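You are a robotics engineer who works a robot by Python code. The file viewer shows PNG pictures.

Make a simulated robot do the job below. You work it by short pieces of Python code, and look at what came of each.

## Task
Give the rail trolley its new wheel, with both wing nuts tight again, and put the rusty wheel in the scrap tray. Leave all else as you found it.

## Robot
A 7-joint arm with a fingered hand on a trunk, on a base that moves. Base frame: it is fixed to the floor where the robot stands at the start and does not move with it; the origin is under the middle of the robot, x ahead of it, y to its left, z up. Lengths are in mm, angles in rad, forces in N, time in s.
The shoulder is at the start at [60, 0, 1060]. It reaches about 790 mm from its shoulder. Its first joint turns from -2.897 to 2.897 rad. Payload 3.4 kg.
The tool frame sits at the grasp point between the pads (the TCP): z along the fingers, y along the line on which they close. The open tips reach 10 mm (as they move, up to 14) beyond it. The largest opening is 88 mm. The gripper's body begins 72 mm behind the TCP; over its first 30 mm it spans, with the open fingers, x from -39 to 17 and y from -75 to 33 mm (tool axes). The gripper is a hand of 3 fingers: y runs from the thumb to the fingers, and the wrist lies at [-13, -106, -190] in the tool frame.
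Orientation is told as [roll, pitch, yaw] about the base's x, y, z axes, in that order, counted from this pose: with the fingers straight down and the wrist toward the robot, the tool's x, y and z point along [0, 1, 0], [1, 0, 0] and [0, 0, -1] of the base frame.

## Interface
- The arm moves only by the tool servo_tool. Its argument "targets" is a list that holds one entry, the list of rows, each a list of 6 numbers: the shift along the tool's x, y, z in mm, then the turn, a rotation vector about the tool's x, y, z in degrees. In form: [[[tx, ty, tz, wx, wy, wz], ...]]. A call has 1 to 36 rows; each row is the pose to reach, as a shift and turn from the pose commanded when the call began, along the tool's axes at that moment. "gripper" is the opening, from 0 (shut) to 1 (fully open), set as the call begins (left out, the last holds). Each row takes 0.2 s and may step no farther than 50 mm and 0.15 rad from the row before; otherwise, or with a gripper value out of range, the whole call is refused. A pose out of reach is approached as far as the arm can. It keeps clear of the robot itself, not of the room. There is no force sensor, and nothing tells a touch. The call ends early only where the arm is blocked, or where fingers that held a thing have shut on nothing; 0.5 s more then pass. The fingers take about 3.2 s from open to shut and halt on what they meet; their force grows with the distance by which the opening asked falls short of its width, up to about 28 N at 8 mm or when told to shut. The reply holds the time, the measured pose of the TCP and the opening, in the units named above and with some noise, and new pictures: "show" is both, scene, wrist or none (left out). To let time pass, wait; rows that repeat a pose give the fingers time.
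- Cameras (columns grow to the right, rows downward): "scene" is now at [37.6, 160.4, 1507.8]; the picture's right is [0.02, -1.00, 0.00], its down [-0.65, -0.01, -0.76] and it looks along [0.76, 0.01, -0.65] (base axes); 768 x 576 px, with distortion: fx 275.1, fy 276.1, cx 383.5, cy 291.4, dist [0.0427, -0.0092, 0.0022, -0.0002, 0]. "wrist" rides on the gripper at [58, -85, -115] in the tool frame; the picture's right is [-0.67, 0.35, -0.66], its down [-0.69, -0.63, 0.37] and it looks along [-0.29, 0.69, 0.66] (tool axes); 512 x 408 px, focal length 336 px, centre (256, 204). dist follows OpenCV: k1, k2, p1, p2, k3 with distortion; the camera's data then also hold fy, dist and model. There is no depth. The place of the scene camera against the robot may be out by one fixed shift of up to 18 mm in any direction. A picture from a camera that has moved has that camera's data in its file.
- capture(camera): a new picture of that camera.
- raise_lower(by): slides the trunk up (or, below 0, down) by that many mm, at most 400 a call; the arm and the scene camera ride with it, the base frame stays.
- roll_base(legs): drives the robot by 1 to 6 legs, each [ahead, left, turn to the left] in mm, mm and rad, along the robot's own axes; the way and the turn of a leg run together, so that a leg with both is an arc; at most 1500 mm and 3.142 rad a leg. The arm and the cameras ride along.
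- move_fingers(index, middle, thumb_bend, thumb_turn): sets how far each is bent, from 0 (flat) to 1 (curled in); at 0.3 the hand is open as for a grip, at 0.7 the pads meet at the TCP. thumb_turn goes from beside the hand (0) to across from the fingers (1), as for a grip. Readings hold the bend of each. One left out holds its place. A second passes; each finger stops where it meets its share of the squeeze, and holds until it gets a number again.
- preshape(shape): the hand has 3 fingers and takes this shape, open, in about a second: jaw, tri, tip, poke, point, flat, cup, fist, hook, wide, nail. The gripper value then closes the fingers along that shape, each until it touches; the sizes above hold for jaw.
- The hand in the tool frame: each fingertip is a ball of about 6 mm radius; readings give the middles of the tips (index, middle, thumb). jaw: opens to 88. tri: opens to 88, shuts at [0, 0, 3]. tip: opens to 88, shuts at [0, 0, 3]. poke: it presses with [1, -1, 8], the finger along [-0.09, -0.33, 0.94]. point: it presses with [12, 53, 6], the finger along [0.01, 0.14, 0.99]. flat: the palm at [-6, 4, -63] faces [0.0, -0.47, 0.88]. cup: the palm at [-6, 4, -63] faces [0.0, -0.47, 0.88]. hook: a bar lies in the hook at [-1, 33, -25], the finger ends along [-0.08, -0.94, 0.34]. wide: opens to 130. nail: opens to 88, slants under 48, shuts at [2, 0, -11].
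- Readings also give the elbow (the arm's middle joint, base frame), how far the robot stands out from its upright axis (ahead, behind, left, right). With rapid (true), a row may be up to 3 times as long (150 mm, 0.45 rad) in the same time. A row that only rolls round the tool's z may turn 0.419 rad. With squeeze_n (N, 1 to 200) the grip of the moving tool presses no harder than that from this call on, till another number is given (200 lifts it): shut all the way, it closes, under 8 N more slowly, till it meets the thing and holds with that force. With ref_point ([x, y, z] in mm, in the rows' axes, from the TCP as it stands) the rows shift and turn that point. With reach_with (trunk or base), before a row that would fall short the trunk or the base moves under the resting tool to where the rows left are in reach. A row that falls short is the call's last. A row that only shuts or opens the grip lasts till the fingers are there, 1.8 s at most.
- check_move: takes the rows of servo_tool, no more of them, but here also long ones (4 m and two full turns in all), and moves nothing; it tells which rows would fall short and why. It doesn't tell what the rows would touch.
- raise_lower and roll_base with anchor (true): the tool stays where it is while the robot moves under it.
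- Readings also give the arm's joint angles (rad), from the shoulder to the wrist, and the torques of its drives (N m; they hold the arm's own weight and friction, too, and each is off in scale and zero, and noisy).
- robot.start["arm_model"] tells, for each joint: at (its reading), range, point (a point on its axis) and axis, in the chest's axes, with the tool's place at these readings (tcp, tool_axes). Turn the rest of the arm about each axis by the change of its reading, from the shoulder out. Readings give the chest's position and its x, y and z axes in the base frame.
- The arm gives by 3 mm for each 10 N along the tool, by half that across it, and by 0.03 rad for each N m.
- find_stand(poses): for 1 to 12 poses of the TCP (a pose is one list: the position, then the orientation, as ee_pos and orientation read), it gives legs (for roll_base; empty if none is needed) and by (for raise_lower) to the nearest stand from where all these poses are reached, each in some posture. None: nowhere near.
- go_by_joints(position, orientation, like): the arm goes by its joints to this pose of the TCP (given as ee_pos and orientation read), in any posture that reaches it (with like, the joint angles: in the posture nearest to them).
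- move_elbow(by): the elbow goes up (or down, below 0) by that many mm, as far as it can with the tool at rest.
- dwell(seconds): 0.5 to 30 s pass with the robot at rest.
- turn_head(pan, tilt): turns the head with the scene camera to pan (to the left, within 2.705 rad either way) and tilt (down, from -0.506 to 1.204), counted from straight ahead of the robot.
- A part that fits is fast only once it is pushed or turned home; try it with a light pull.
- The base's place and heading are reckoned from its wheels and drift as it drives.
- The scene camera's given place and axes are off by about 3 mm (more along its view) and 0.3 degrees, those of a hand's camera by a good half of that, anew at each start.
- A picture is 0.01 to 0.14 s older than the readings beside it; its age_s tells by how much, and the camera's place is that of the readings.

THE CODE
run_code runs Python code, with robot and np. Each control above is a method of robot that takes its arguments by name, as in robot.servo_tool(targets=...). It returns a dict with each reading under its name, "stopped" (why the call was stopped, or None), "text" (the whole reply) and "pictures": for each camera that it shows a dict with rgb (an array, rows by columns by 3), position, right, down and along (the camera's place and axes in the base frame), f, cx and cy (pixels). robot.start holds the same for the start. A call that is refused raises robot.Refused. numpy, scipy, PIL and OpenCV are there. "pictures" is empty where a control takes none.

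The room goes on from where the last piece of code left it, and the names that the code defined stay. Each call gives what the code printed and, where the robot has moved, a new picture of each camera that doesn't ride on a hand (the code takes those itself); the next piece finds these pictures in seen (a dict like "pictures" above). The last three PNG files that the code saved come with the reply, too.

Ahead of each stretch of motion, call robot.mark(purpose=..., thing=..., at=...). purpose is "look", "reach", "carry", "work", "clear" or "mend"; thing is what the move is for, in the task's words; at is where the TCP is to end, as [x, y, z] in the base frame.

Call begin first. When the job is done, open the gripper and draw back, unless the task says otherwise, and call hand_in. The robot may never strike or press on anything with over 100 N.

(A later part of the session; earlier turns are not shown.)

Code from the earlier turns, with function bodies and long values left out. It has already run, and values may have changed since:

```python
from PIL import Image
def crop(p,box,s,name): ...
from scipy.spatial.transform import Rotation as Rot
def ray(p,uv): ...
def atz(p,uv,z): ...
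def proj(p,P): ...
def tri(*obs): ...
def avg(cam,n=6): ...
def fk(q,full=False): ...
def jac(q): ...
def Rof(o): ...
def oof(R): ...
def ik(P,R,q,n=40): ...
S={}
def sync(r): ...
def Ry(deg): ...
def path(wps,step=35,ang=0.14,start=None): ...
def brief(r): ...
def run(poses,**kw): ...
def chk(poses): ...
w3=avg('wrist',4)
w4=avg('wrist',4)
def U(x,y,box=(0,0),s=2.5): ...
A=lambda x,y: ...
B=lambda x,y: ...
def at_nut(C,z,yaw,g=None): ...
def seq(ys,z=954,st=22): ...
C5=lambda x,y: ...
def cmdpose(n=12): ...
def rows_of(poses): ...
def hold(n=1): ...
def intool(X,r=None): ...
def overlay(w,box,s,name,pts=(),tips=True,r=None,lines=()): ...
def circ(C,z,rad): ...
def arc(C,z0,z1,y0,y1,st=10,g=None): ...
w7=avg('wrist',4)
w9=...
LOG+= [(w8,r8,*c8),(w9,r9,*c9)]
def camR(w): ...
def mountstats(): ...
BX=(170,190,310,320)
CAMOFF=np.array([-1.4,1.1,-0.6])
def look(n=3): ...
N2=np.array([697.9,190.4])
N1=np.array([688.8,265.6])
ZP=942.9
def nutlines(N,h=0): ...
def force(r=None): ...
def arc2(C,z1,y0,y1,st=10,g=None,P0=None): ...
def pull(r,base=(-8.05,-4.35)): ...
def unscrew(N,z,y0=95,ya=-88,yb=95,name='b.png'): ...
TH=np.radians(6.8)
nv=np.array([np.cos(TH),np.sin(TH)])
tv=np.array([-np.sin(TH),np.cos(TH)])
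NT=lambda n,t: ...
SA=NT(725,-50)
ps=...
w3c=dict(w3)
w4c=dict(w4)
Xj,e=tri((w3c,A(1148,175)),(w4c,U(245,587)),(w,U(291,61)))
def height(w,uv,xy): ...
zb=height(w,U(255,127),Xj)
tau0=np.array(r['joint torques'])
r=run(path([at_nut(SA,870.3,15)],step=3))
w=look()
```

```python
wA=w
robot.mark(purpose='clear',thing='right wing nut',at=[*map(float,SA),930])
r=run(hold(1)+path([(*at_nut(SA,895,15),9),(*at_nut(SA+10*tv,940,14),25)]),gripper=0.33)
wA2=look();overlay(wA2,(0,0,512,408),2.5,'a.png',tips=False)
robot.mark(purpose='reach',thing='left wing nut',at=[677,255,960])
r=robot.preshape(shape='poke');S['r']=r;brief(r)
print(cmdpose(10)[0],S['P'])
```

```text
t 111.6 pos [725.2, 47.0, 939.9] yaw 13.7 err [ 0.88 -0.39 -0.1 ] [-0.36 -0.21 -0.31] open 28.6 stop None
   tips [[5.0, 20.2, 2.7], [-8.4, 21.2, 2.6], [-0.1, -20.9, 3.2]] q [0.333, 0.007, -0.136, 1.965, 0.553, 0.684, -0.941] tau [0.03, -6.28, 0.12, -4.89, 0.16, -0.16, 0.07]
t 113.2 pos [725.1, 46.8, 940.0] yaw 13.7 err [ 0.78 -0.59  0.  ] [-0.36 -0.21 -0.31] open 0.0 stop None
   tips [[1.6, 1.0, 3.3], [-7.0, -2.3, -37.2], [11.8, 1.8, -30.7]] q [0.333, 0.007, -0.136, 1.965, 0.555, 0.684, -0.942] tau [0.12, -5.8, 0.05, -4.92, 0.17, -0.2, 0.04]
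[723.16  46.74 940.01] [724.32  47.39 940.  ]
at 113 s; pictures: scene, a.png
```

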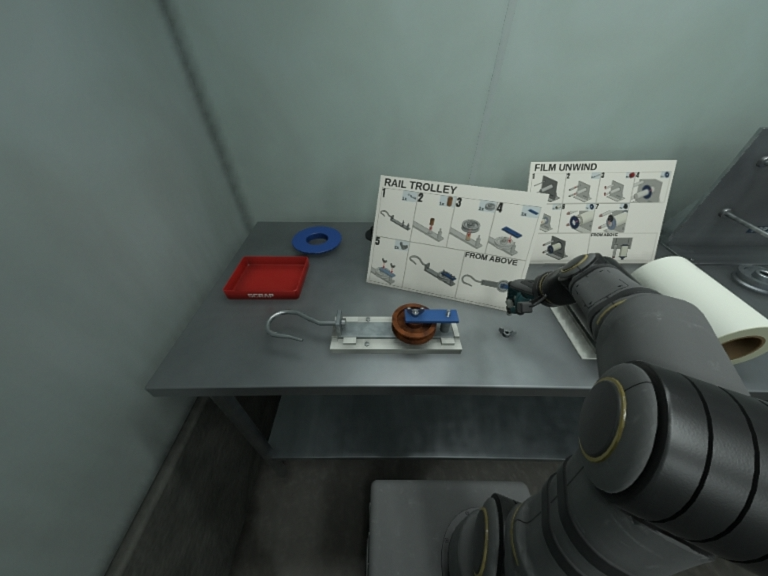

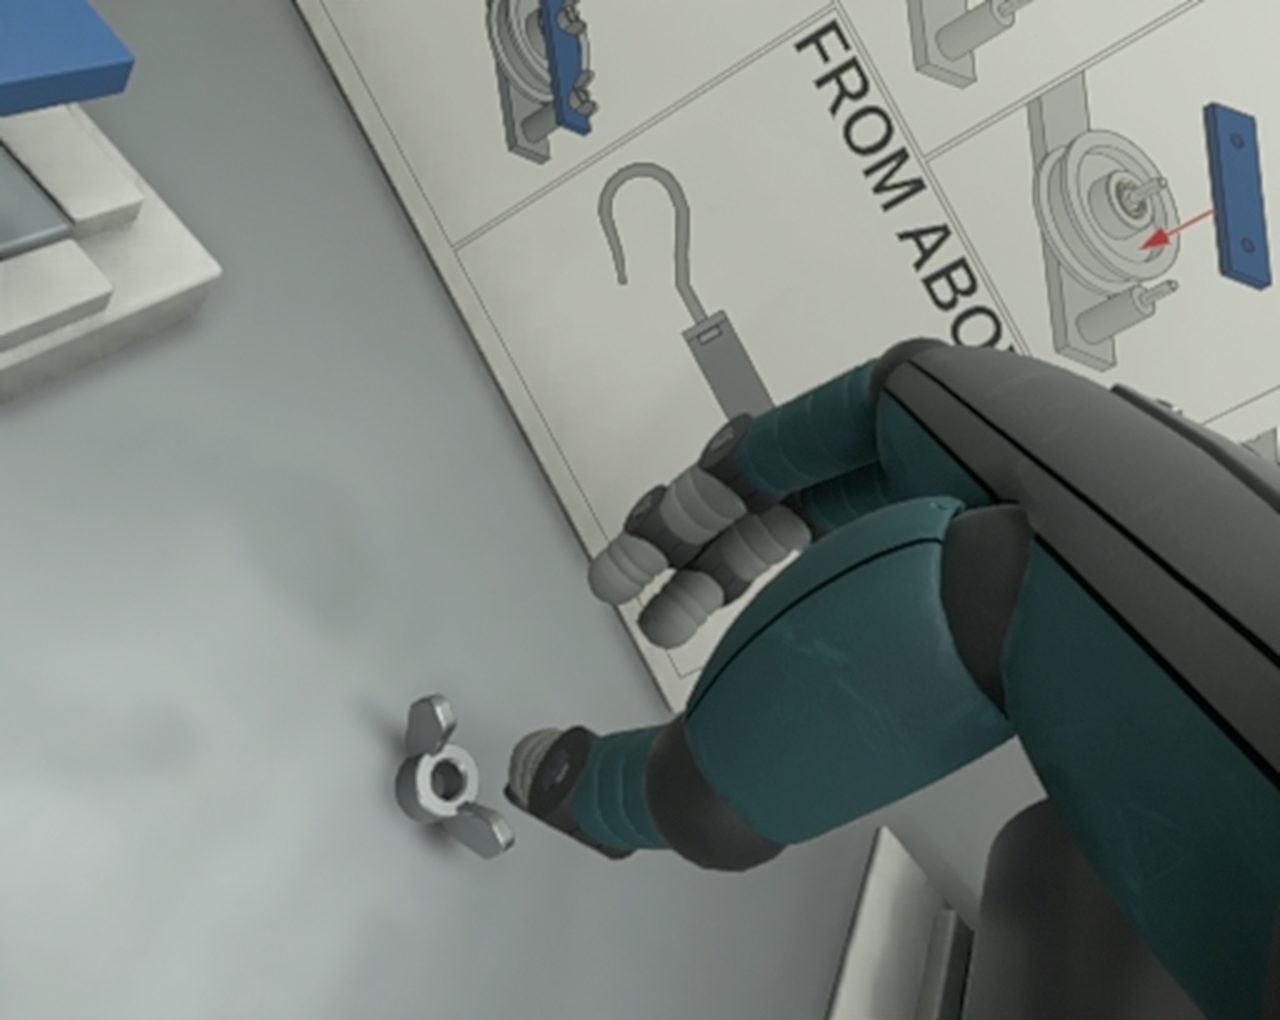

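```python
# camera mount from the log: cam = P + R m + c
Am=[];bm=[];Rs=[]
for w_,r_,P_,R_ in LOG:
    Rr=Rof(r_['orientation']);Am.append(np.c_[Rr,np.eye(3)*[1,1,0]][:,:5]);bm.append(w_['position']-r_['ee_pos']);Rs.append(Rr.T@camR(w_))
sol=np.linalg.lstsq(np.vstack(Am),np.concatenate(bm),rcond=None)[0];print(sol,np.std((np.vstack(Am)@sol-np.concatenate(bm)).reshape(-1,3),0))
MP=sol[:3];MR=Rot.from_matrix(Rs).mean().as_matrix();print(MR.T,np.degrees(np.std([Rot.from_matrix(MR.T@x).as_rotvec() for x in Rs],0)))
def camat(w,P,R):
    q=dict(w);q['position']=P+R@MP;M=R@MR;q['right'],q['down'],q['along']=M.T;return q
def look(n=3):
    w=avg('wrist',n);LOG.append((dict(w),S['r'],S['P'].copy(),S['R'].copy()));q=camat(w,S['P'],S['R']);q['raw']=w;return q
def toolcam(w): return camat(w,np.zeros(3),np.eye(3))
GP=np.array([1.5,1.0,0])
def orb(N,z,a,yaw=7,rad=16): return at_nut(N+rad*np.array([np.cos(np.radians(a)),np.sin(np.radians(a))]),z,yaw,GP)
r=run(path([(*at_nut(SA+55*tv,985,12),30),(*at_nut(N2,995,9),35),(*orb(N1,980,215),25)]))
w=look();overlay(w,(0,0,512,408),2.5,'a.png',tips=False,lines=nutlines(N1)+[circ(N2,ZP+14.7,3)],pts=[S['P']+S['R']@[1.5,1,3]])
```

```text
[  57.99  -85.08 -115.77    1.11   -0.76] [0.84 0.7  1.06]
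[[-0.67  0.35 -0.66]
 [-0.69 -0.63  0.37]
 [-0.28  0.69  0.66]] [0.06 0.07 0.05]
t 115.8 pos [674.0, 253.4, 980.0] yaw 6.6 err [-0.88 -1.41  0.  ] [-0.1  -0.13 -0.35] open 0.0 stop None
   tips [[1.6, 1.0, 3.3], [-8.4, -2.9, -38.1], [5.6, -2.2, -34.6]] q [0.276, -0.267, 0.459, 2.082, -0.012, 0.663, 0.213] tau [0.0, -2.41, -0.5, -5.21, -0.12, -0.41, 0.09]
at 116 s; pictures: scene, a.png
```

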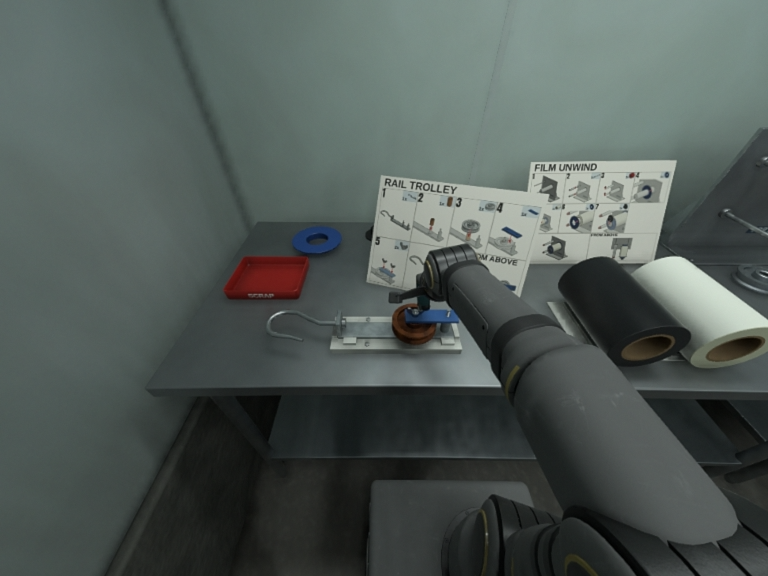

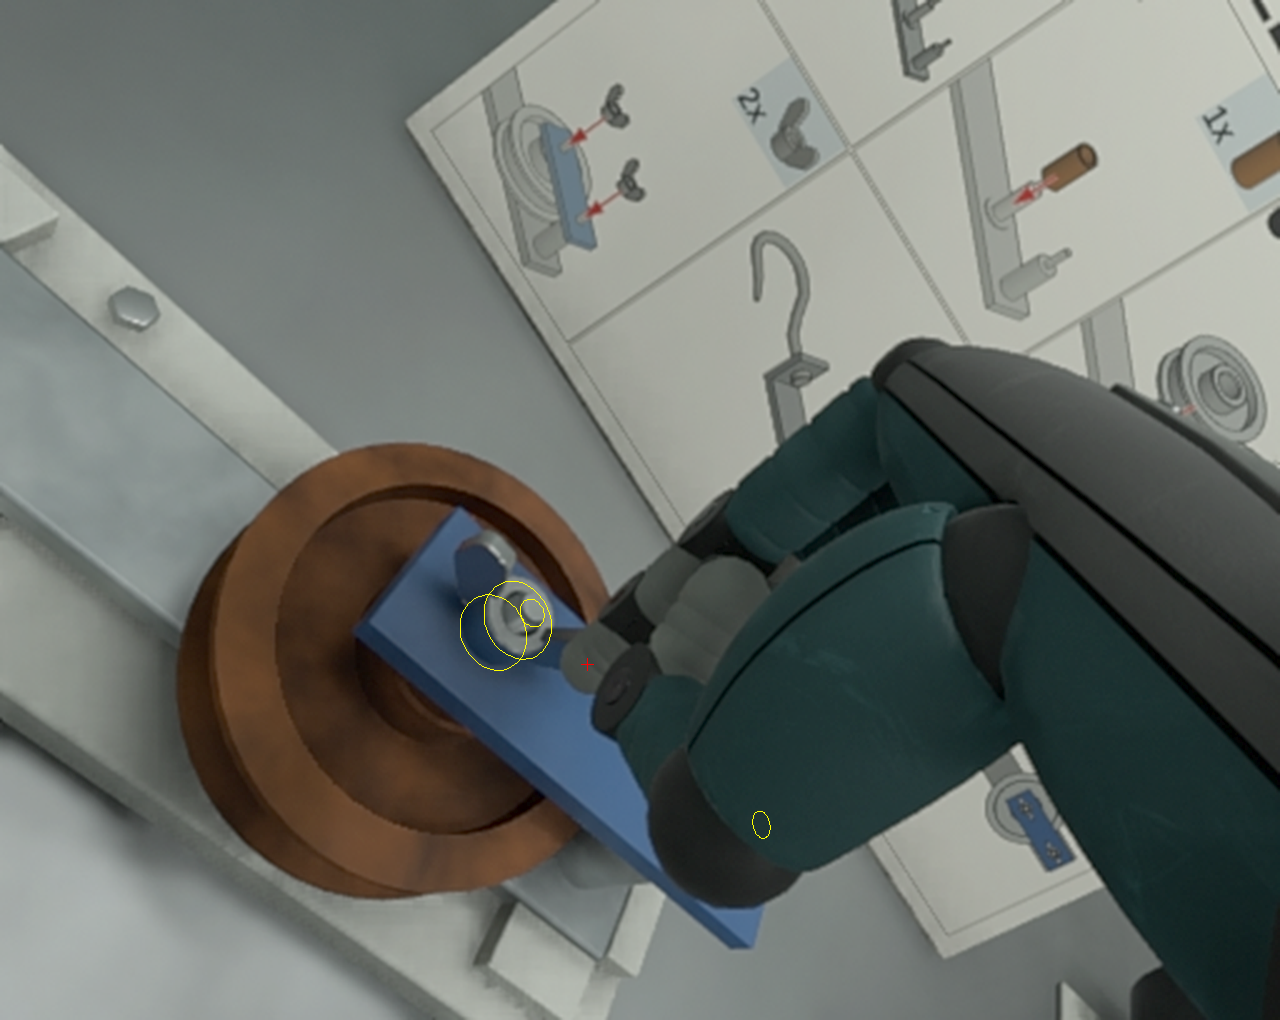

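```python
wB=w
robot.mark(purpose='work',thing='left wing nut',at=[700,255,960])
ps=path([(*orb(N1,960,222),7)])+[orb(N1,960,a) for a in np.arange(234,307,12)]
r=run(ps)
w=look();overlay(w,(150,180,290,310),8,'a.png',tips=False,lines=nutlines(N1),pts=[S['P']+S['R']@[1.5,1,3]])
```

```text
t 118.5 pos [695.6, 250.1, 960.8] yaw 6.8 err [-1.79 -0.95  0.8 ] [-0.1  -0.13 -0.24] open 0.0 stop None
   tips [[1.3, 0.3, 3.7], [-8.4, -2.9, -38.1], [5.3, -3.1, -34.7]] q [0.3, -0.164, 0.478, 2.059, -0.077, 0.593, 0.244] tau [-0.23, -2.84, 0.06, -5.32, 0.04, -0.92, 0.14]
at 119 s; pictures: scene, a.png
```

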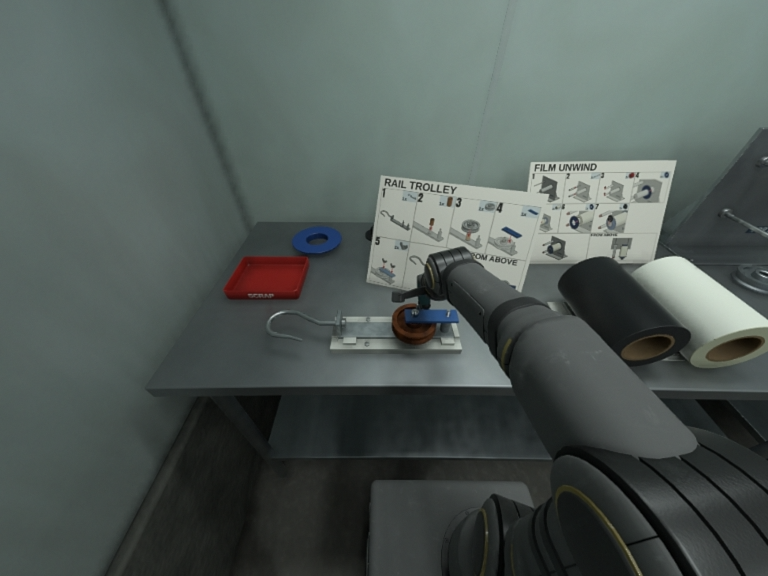

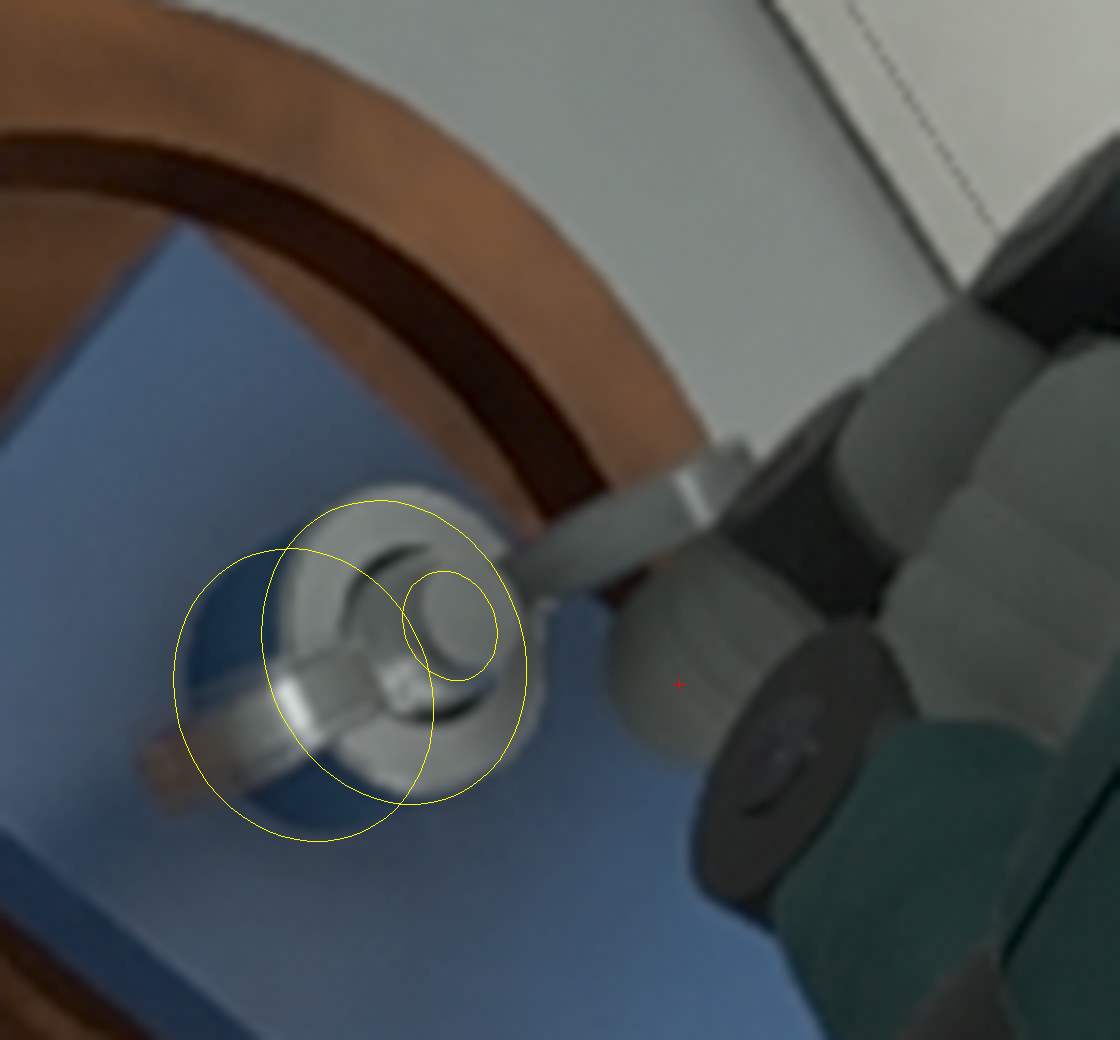

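```python
N1=N1+[0.7,0.2];N2=N2+[0.5,0.2]
def spin(N,a0,a1,z0,st=28,rad=16,yaw=7):
    n=int(np.ceil(abs(a1-a0)/st))
    return [orb(N,z0+1.25*(a-a0)/360,a,yaw,rad) for a in np.linspace(a0,a1,n+1)[1:]]
r=run(spin(N1,306,666,960,24))
w=look();overlay(w,(150,180,290,310),8,'a.png',tips=False,lines=nutlines(N1,1.45),pts=[S['P']+S['R']@[1.5,1,3]])
```

```text
t 122.3 pos [695.2, 250.8, 960.6] yaw 6.8 err [-2.89 -0.45 -0.65] [-0.1  -0.13 -0.24] open 0.0 stop None
   tips [[4.3, -9.2, -1.1], [-8.4, -2.9, -38.1], [5.3, -3.1, -34.7]] q [0.269, -0.162, 0.45, 2.056, -0.086, 0.597, 0.253] tau [0.87, -2.75, -0.58, -5.28, -0.29, -0.96, 0.08]
at 122 s; pictures: scene, a.png
```

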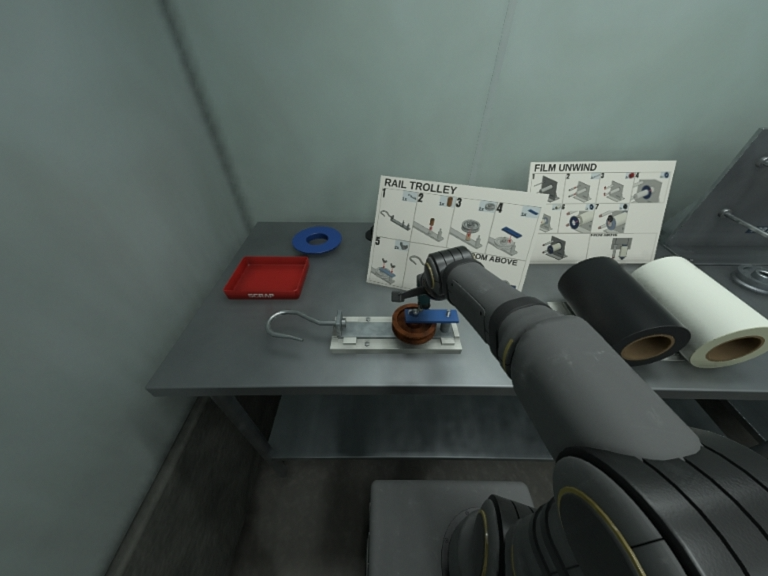

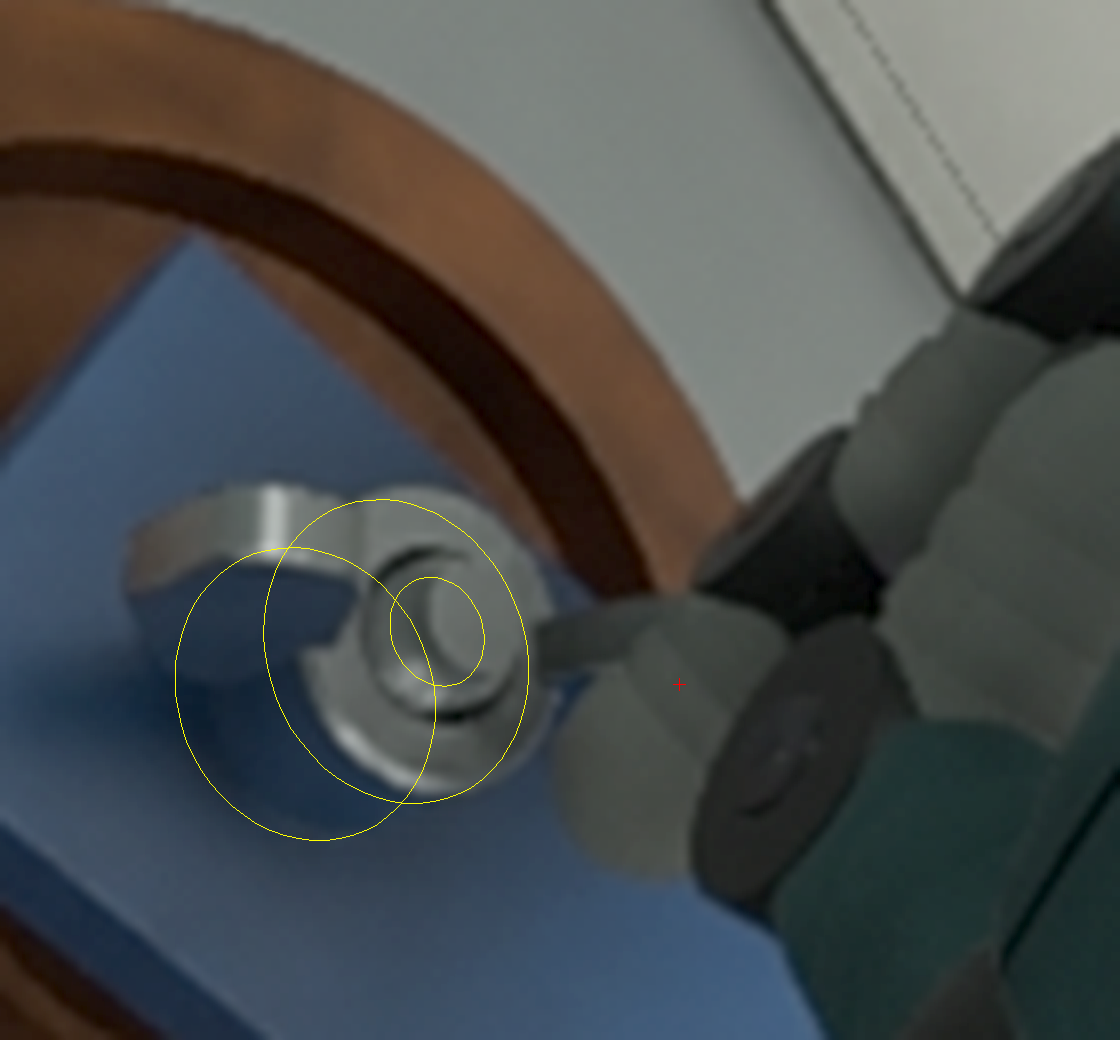

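```python
wp=camat(LOG[-2][0],LOG[-2][2],LOG[-2][3]);wn=look(8)
def big(w,box,s=16):
    im=Image.fromarray(w['rgb']).crop(box);im=np.array(im.resize((int(im.width*s),int(im.height*s)),Image.BICUBIC)).astype(float)
    lo,hi=np.percentile(im,[.5,99.5]);return (255*np.clip((im-lo)/(hi-lo),0,1)**0.8).astype(np.uint8)
Image.fromarray(np.hstack([big(wp,(180,235,225,285)),big(wn,(180,235,225,285))])).save('a.png')
overlay(wn,(150,180,290,310),8,'b.png',tips=False)
```

```text
at 122 s; pictures: a.png, b.png
```

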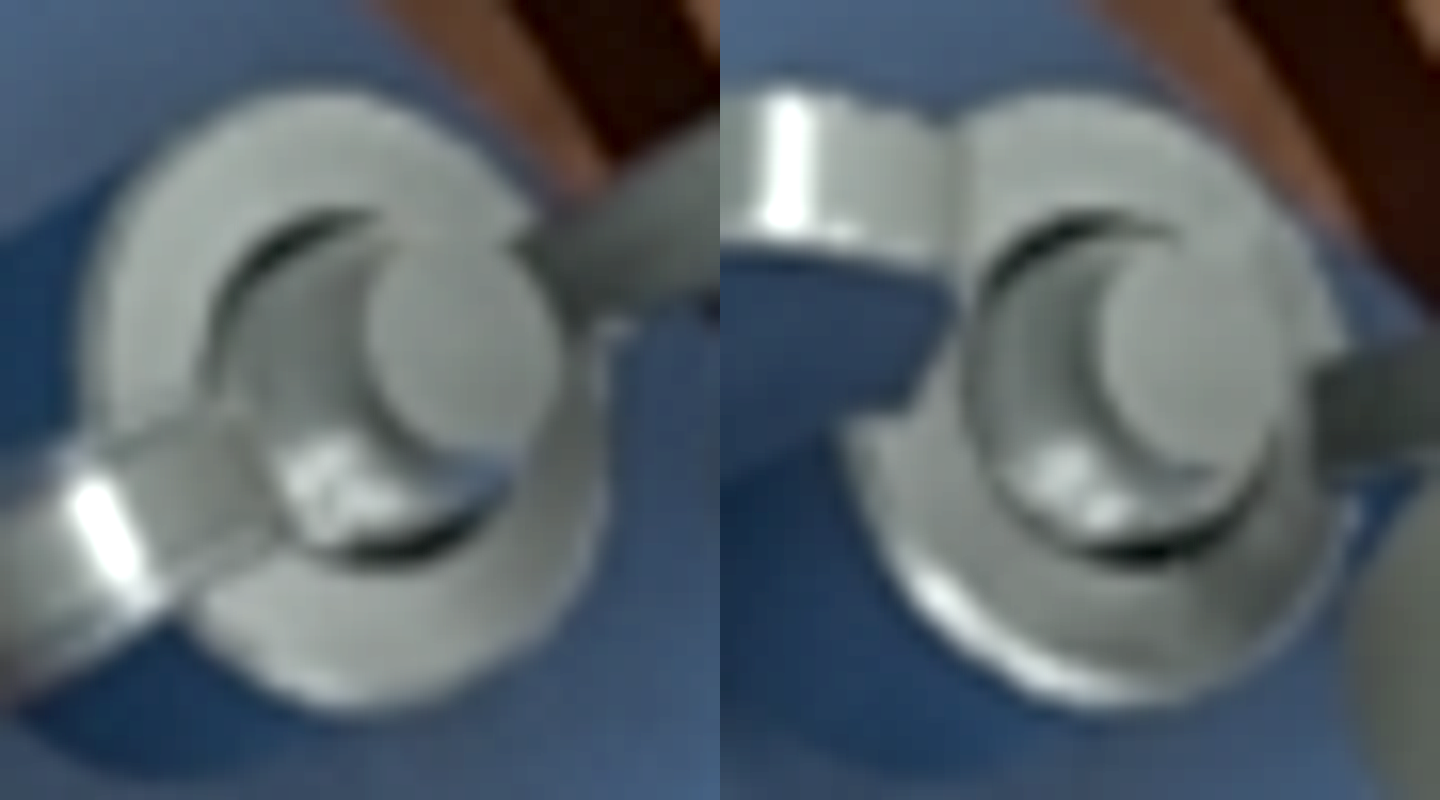

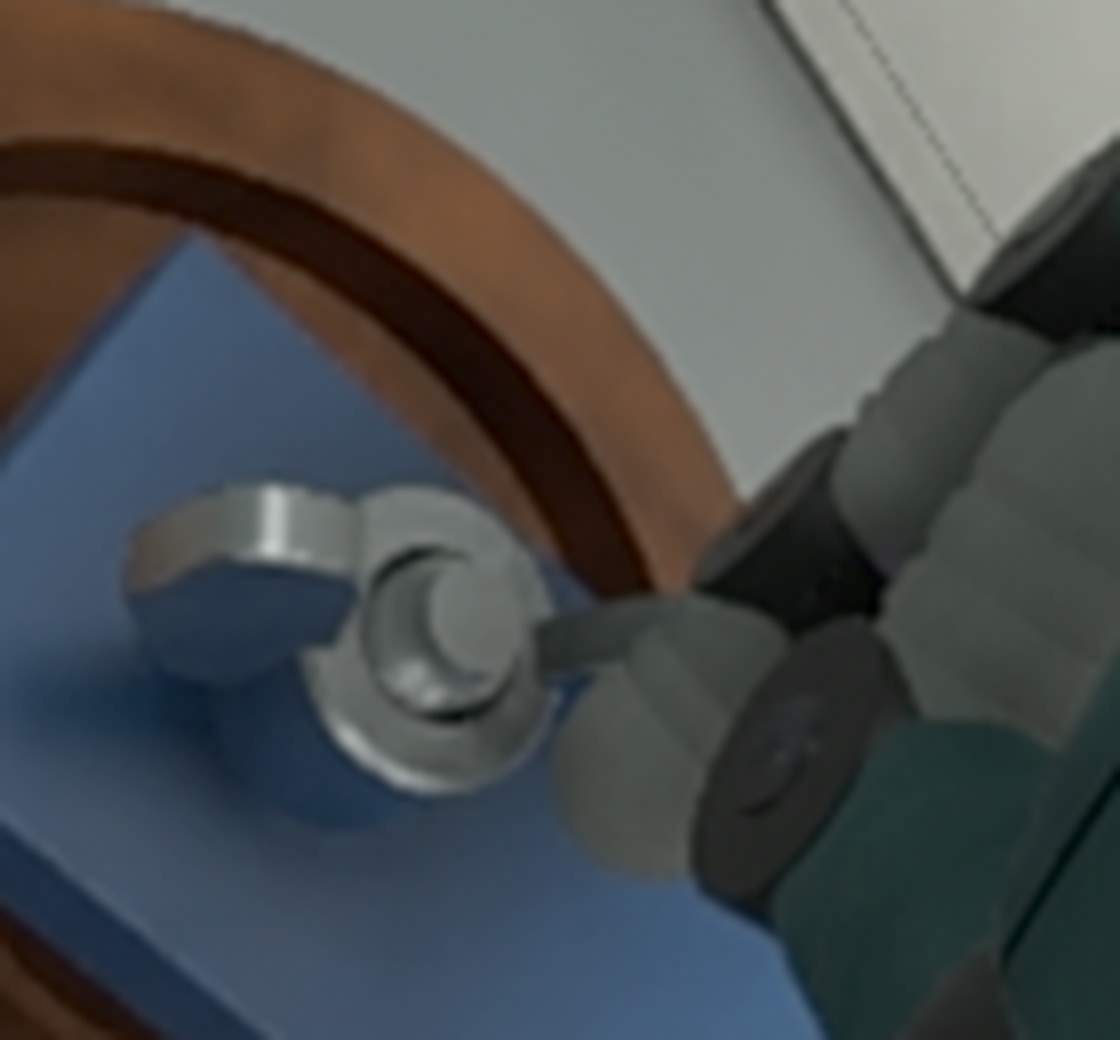

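```python
r=run(spin(N1,666,1282,961.25,24))
w=look();overlay(w,(150,180,290,310),8,'a.png',tips=False,lines=nutlines(N1,3.6),pts=[S['P']+S['R']@[1.5,1,3]])
if np.linalg.norm(np.array(r['fingertips'][0])-[1.5,1,3])<7 and not r['stopped']:
    r=run(spin(N1,1282,1636,S['P'][2],24))
    w=look();overlay(w,(150,180,290,310),8,'b.png',tips=False,lines=nutlines(N1,4.8),pts=[S['P']+S['R']@[1.5,1,3]])
```

```text
t 128.2 pos [673.9, 259.1, 963.0] yaw 6.6 err [ 0.04  0.9  -0.39] [-0.04 -0.12 -0.35] open 0.0 stop None
   tips [[3.6, -6.8, -0.6], [-8.4, -2.9, -38.1], [5.4, -3.5, -33.8]] q [0.197, -0.241, 0.412, 2.122, -0.08, 0.609, 0.286] tau [0.89, -3.5, -1.38, -4.42, -0.38, -0.21, -0.04]
at 128 s; pictures: scene, a.png
```

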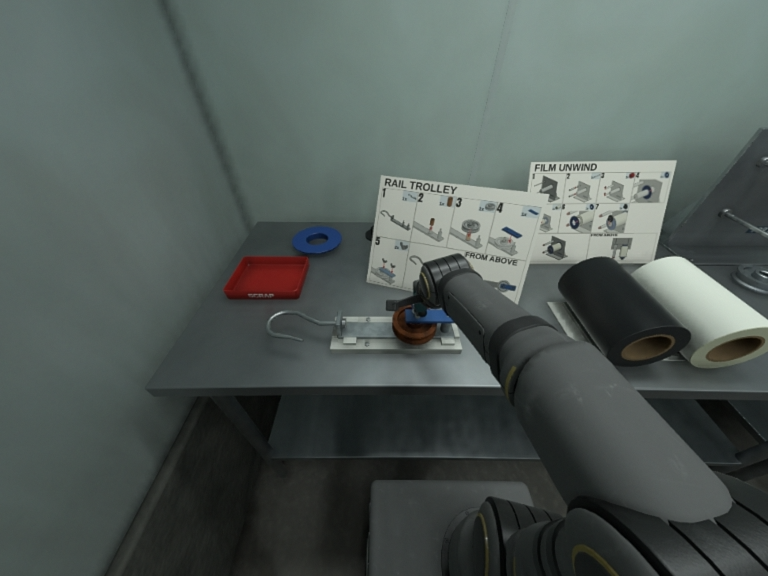

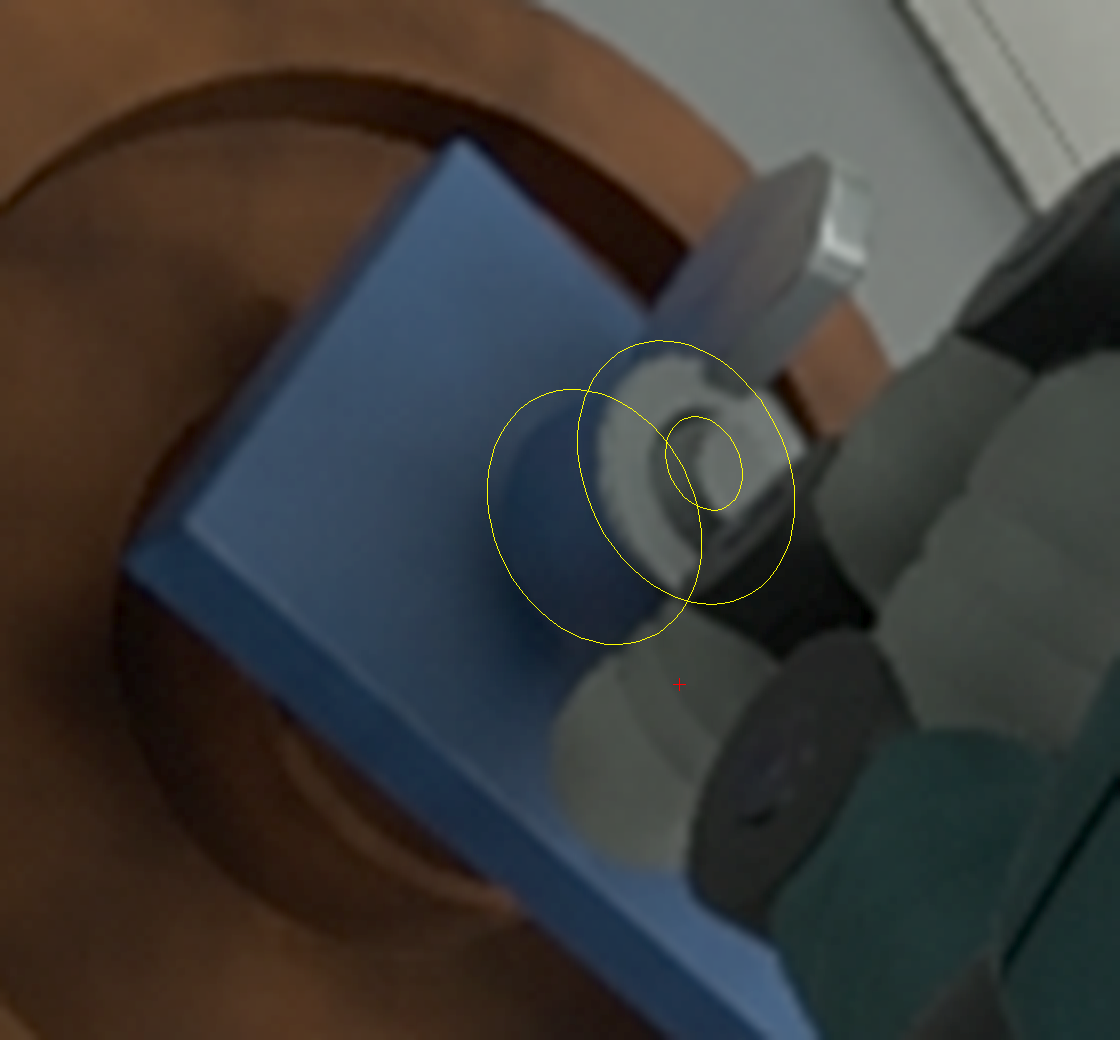

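```python
D=lambda x,y:U(x,y,(150,180),8)
c=atz(w,D(708,480),ZP+9.6+3.4);X=atz(w,D(845,222),ZP+3.4+21.1);print(c,X,np.degrees(np.arctan2(*(X-c)[1::-1])),np.linalg.norm((X-c)[:2]),r['bend'])
Image.fromarray(big(look(8),(205,190,265,265),14)).save('a.png')
```

```text
[690.32 264.35 955.9 ] [702.66 271.22 967.4 ] 29.096280761209385 14.125988117767198 [0.74, 0.93, 1.0, 1.0]
at 128 s; pictures: a.png
```

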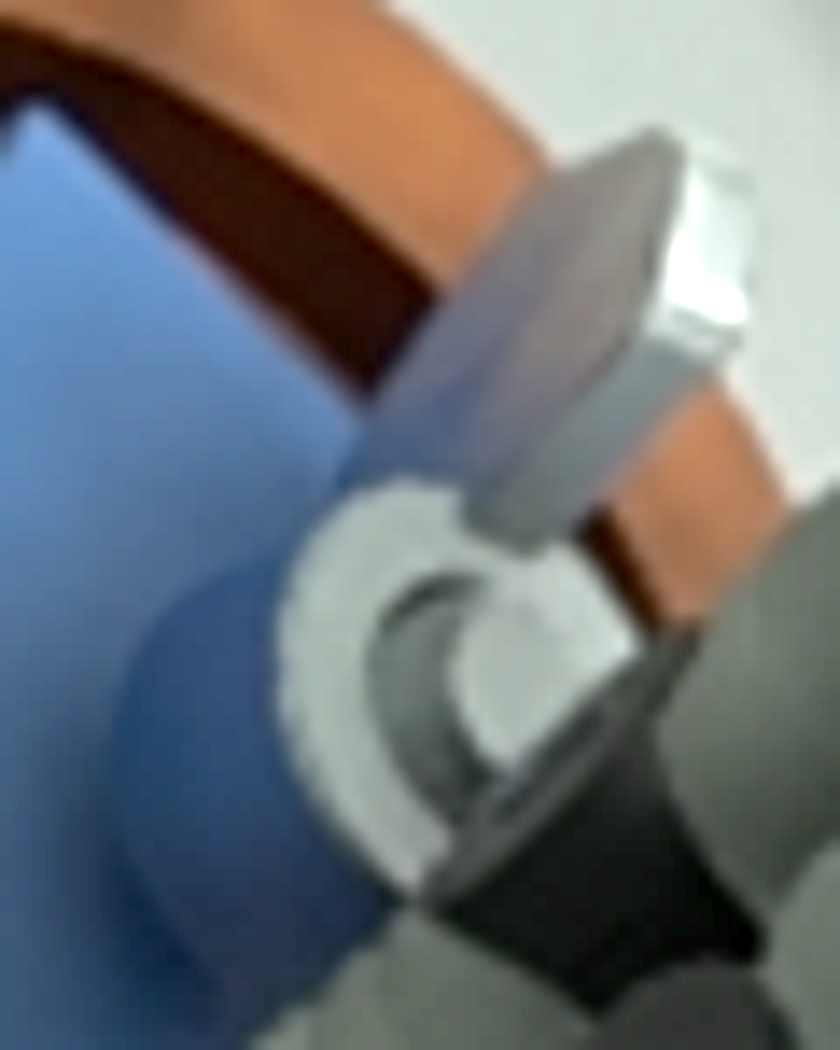

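```python
GP=np.array([2.5,-2.5,0])
r=run(spin(N1,1282,1642,S['P'][2]-1.5,24))
w=look(8);overlay(w,(150,180,290,310),8,'b.png',tips=False,lines=nutlines(N1,4.8),pts=[S['P']+S['R']@[1.5,1,3]])
Image.fromarray(big(w,(200,190,260,265),14)).save('a.png')
```

```text
t 132.0 pos [677.7, 259.0, 963.4] yaw 7.0 err [0.25 1.37 0.26] [ 0.01 -0.11 -0.01] open 0.0 stop None
   tips [[2.2, -0.9, 2.1], [-8.4, -2.9, -38.1], [4.8, -3.4, -34.7]] q [0.171, -0.225, 0.389, 2.11, -0.096, 0.609, 0.295] tau [1.3, -3.8, -1.58, -4.64, -0.37, -0.39, -0.04]
at 132 s; pictures: scene, b.png, a.png
```

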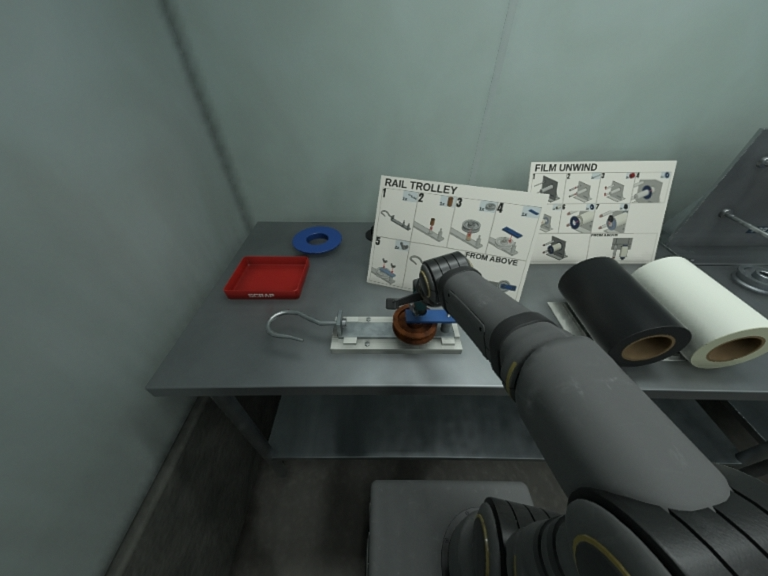

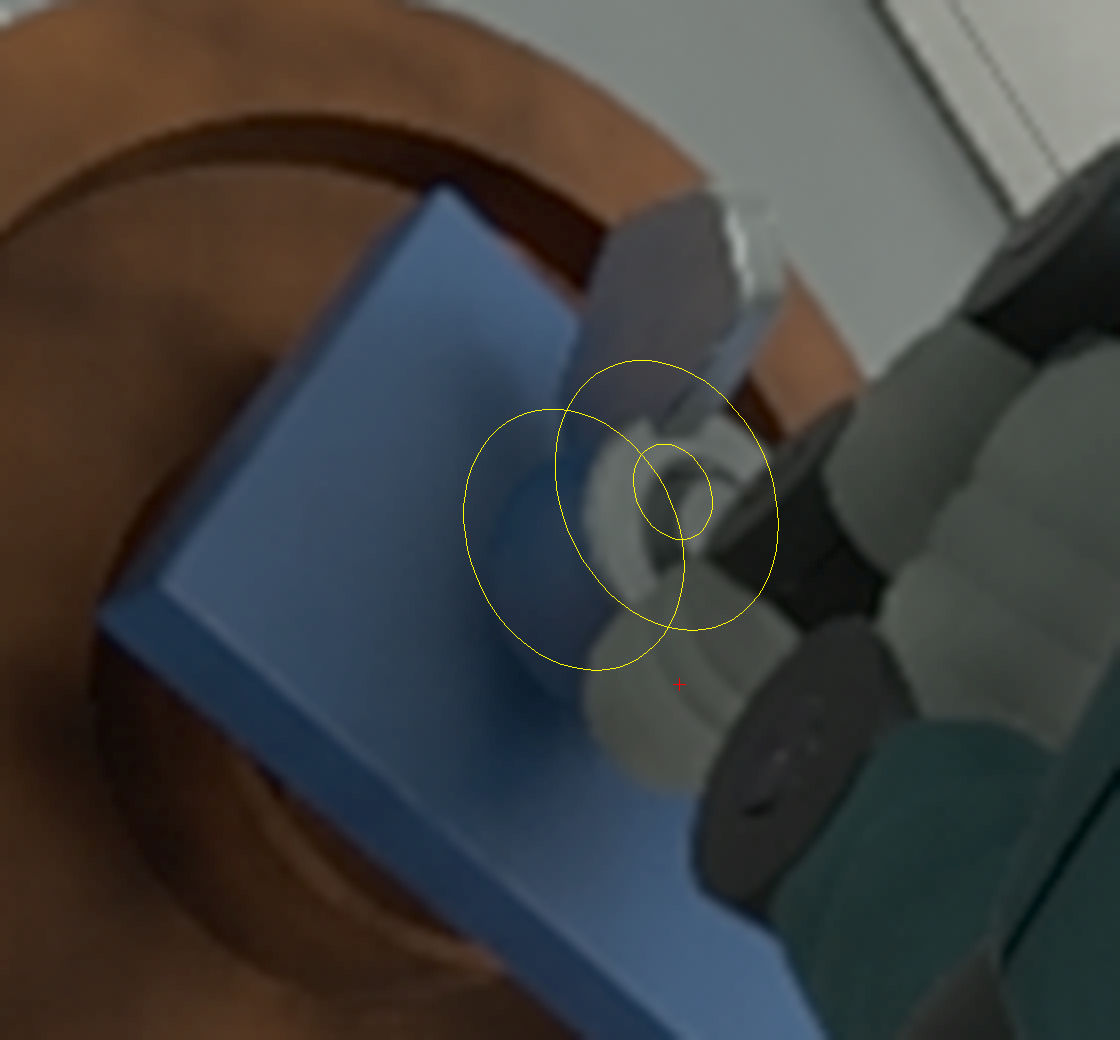

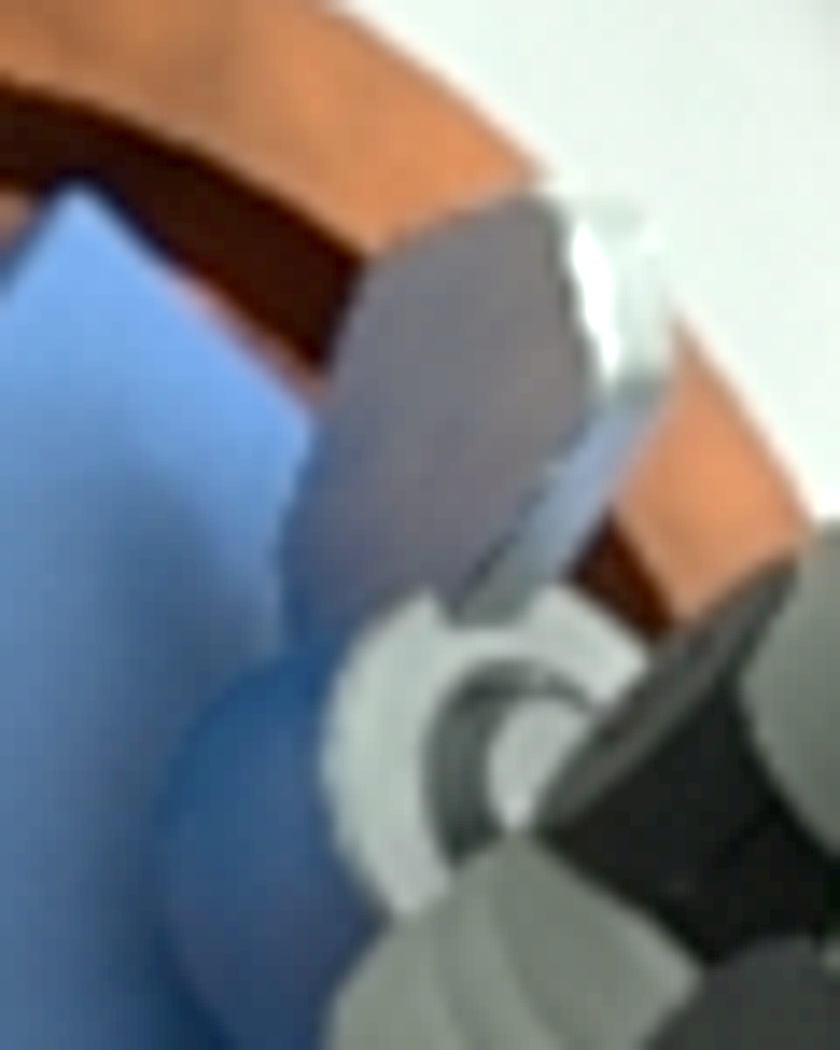

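```python
ps=spin(N1,1642,1832,S['P'][2],24)
ps+=path([(ps[-1][0]+[0,0,20],None,10),(*at_nut(N1,992,-5),15)],start=ps[-1])
r=run(ps)
robot.mark(purpose='reach',thing='left wing nut',at=[*map(float,N1),957])
r=robot.preshape(shape='jaw');S['r']=r;brief(r)
w=look(8);overlay(w,(140,220,280,350),8,'b.png',tips=False,lines=nutlines(N1,4.8))
u=proj(w,np.r_[N1,957])[0].astype(int)
Image.fromarray(big(w,(u[0]-35,u[1]-40,u[0]+35,u[1]+40),13)).save('a.png')
```

```text
t 135.0 pos [689.1, 266.4, 992.6] yaw -5.4 err [-0.51 -0.7   0.6 ] [-0.01 -0.11 -0.39] open 0.0 stop None
   tips [[1.0, 0.6, 2.6], [-8.4, -2.9, -38.1], [4.8, -3.4, -34.7]] q [0.195, -0.166, 0.492, 1.955, -0.328, 0.785, 0.693] tau [0.15, -3.89, -0.16, -5.17, -0.24, -0.29, 0.08]
t 135.9 pos [689.1, 266.3, 992.6] yaw -5.3 err [-0.51 -0.8   0.6 ] [-0.08 -0.28 -0.33] open 78.0 stop None
   tips [[4.0, 43.1, 4.3], [-9.0, 43.8, 2.1], [-0.4, -47.1, 2.0]] q [0.195, -0.166, 0.492, 1.955, -0.328, 0.785, 0.691] tau [0.09, -3.82, -0.44, -4.92, -0.2, -0.38, 0.03]
at 138 s; pictures: scene, b.png, a.png
```

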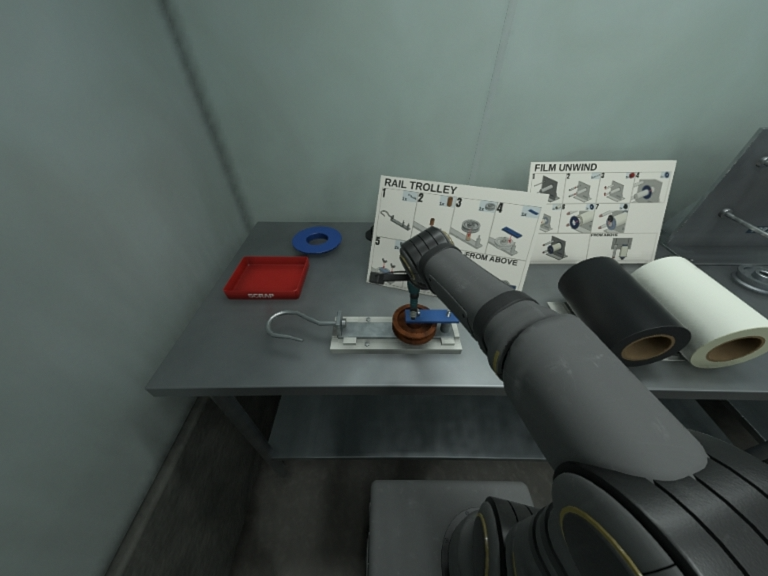

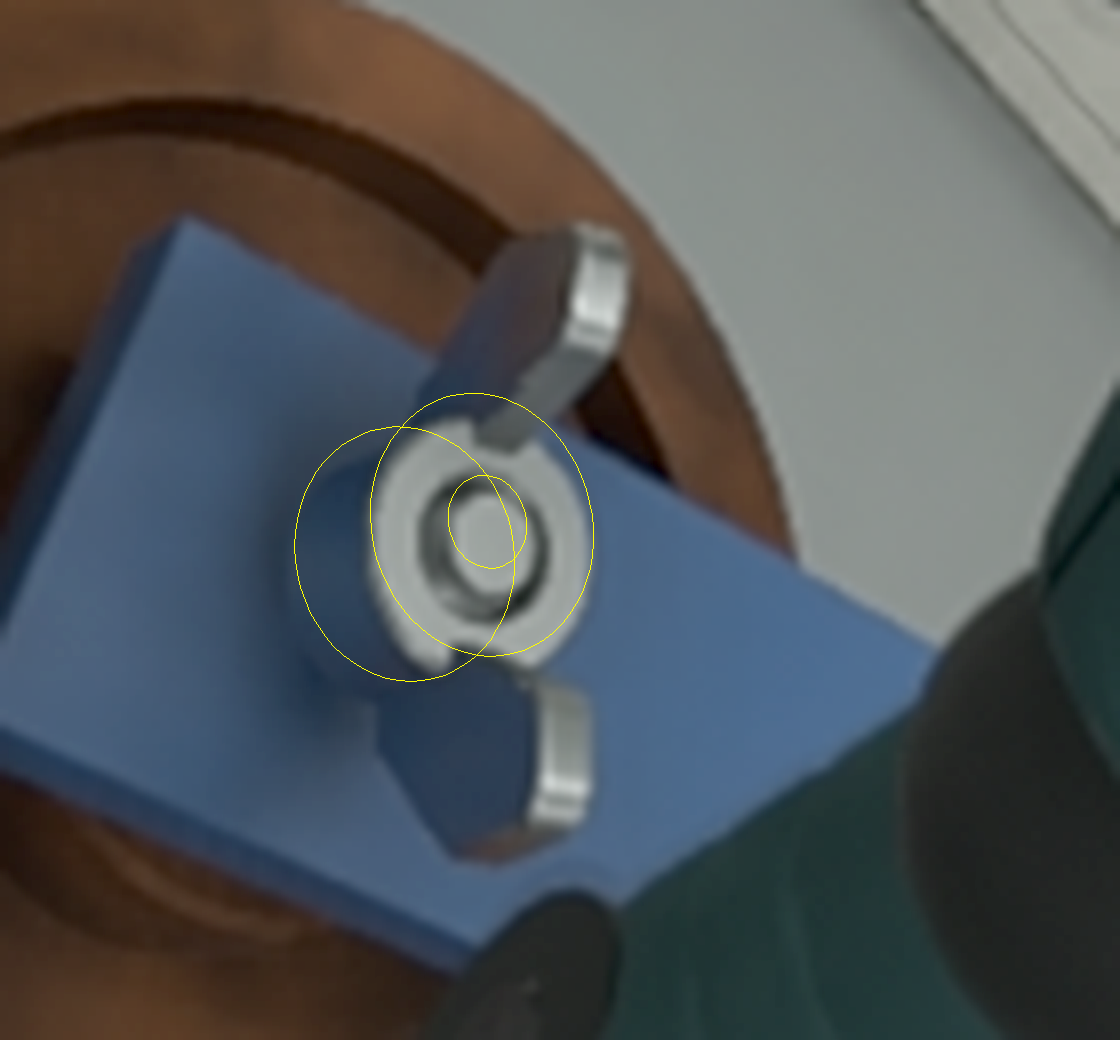

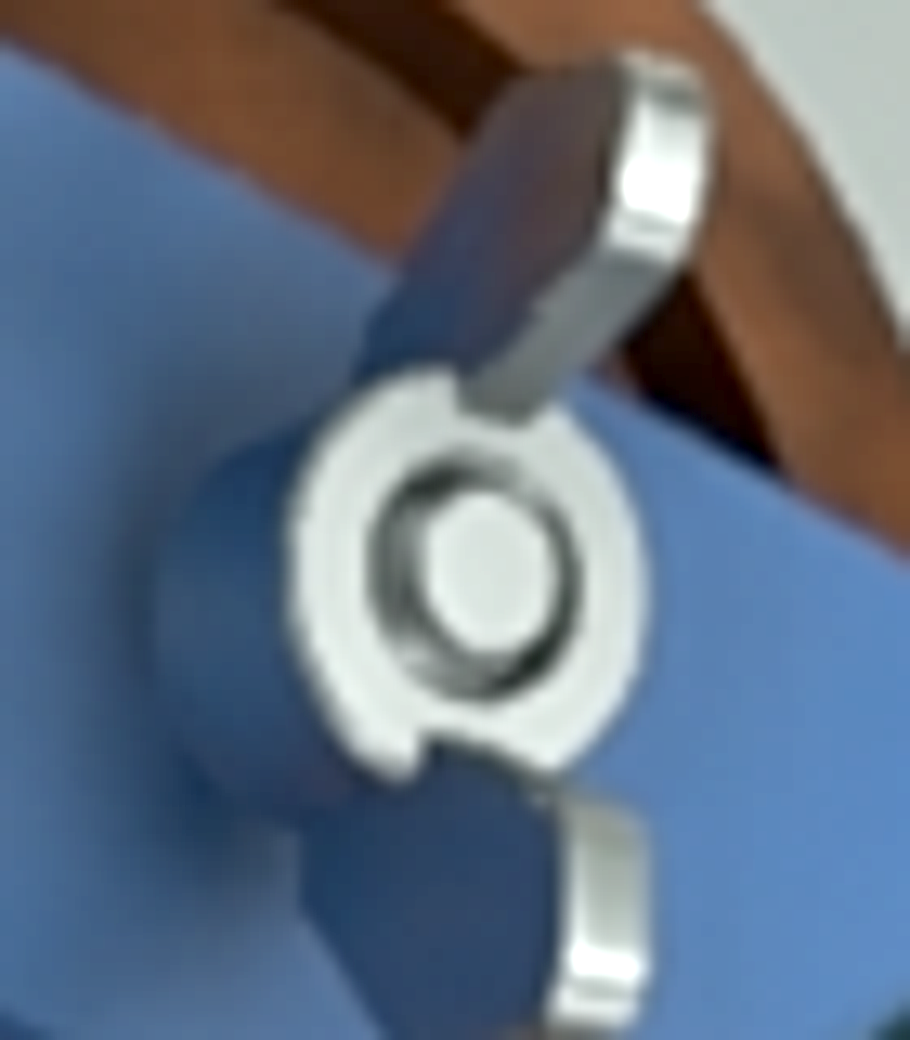

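```python
E=lambda x,y:U(x,y,(140,220),8)
Xa=atz(w,E(600,292),ZP+4.1+21.1);Xb=atz(w,E(563,775),ZP+4.1+21.1);c=atz(w,E(494,545),ZP+14.7)
wa=np.degrees(np.arctan2(*(Xa-Xb)[1::-1]));print(Xa,Xb,wa,c)
N1=(N1+c[:2]*2)/3;print(N1)
ya=wa-90+8
r=run(path([(*at_nut(N1,976,ya+12),10),(*at_nut(N1,956.6,ya),7)]),gripper=0.33)
robot.mark(purpose='work',thing='left wing nut',at=[*map(float,N1),960])
w=look();overlay(w,BX,8,'b.png',tips=False,lines=nutlines(N1,4.1))
r=run(hold(1)+arc(N1,956.6,957.2,ya,60,11)+arc(N1,957.2,959.6,60,95,9),gripper=0.0)
print(pull(r))
w=look();overlay(w,BX,8,'a.png',tips=False)
```

```text
[701.71 270.16 968.1 ] [673.5  258.97 968.1 ] 21.633882136583367 [688.4  264.65 957.6 ]
[688.77 265.03]
t 142.1 pos [690.2, 266.3, 956.8] yaw -60.4 err [0.3  0.62 0.2 ] [-0.12 -0.13 -0.02] open 30.6 stop None
   tips [[5.4, 20.7, 3.4], [-8.7, 20.2, 2.9], [0.3, -21.1, 2.3]] q [0.15, 0.246, 0.745, 1.696, -0.806, 1.464, 1.939] tau [-0.42, -6.03, 0.79, -4.14, -0.45, 0.18, 0.05]
t 146.9 pos [687.2, 265.2, 957.4] yaw 94.7 err [-0.27  0.28 -2.2 ] [ 0.11  0.07 -0.35] open 9.7 stop None
   tips [[5.4, 8.7, 3.6], [-10.4, 7.1, 2.8], [0.6, -12.4, 2.4]] q [0.091, 0.236, 0.066, 1.634, 0.654, 1.328, -1.744] tau [0.71, -9.88, 0.18, -6.95, 0.88, 0.12, -0.02]
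(4.6923076923076925, 8.38709677419355)
at 147 s; pictures: scene, b.png, a.png
```

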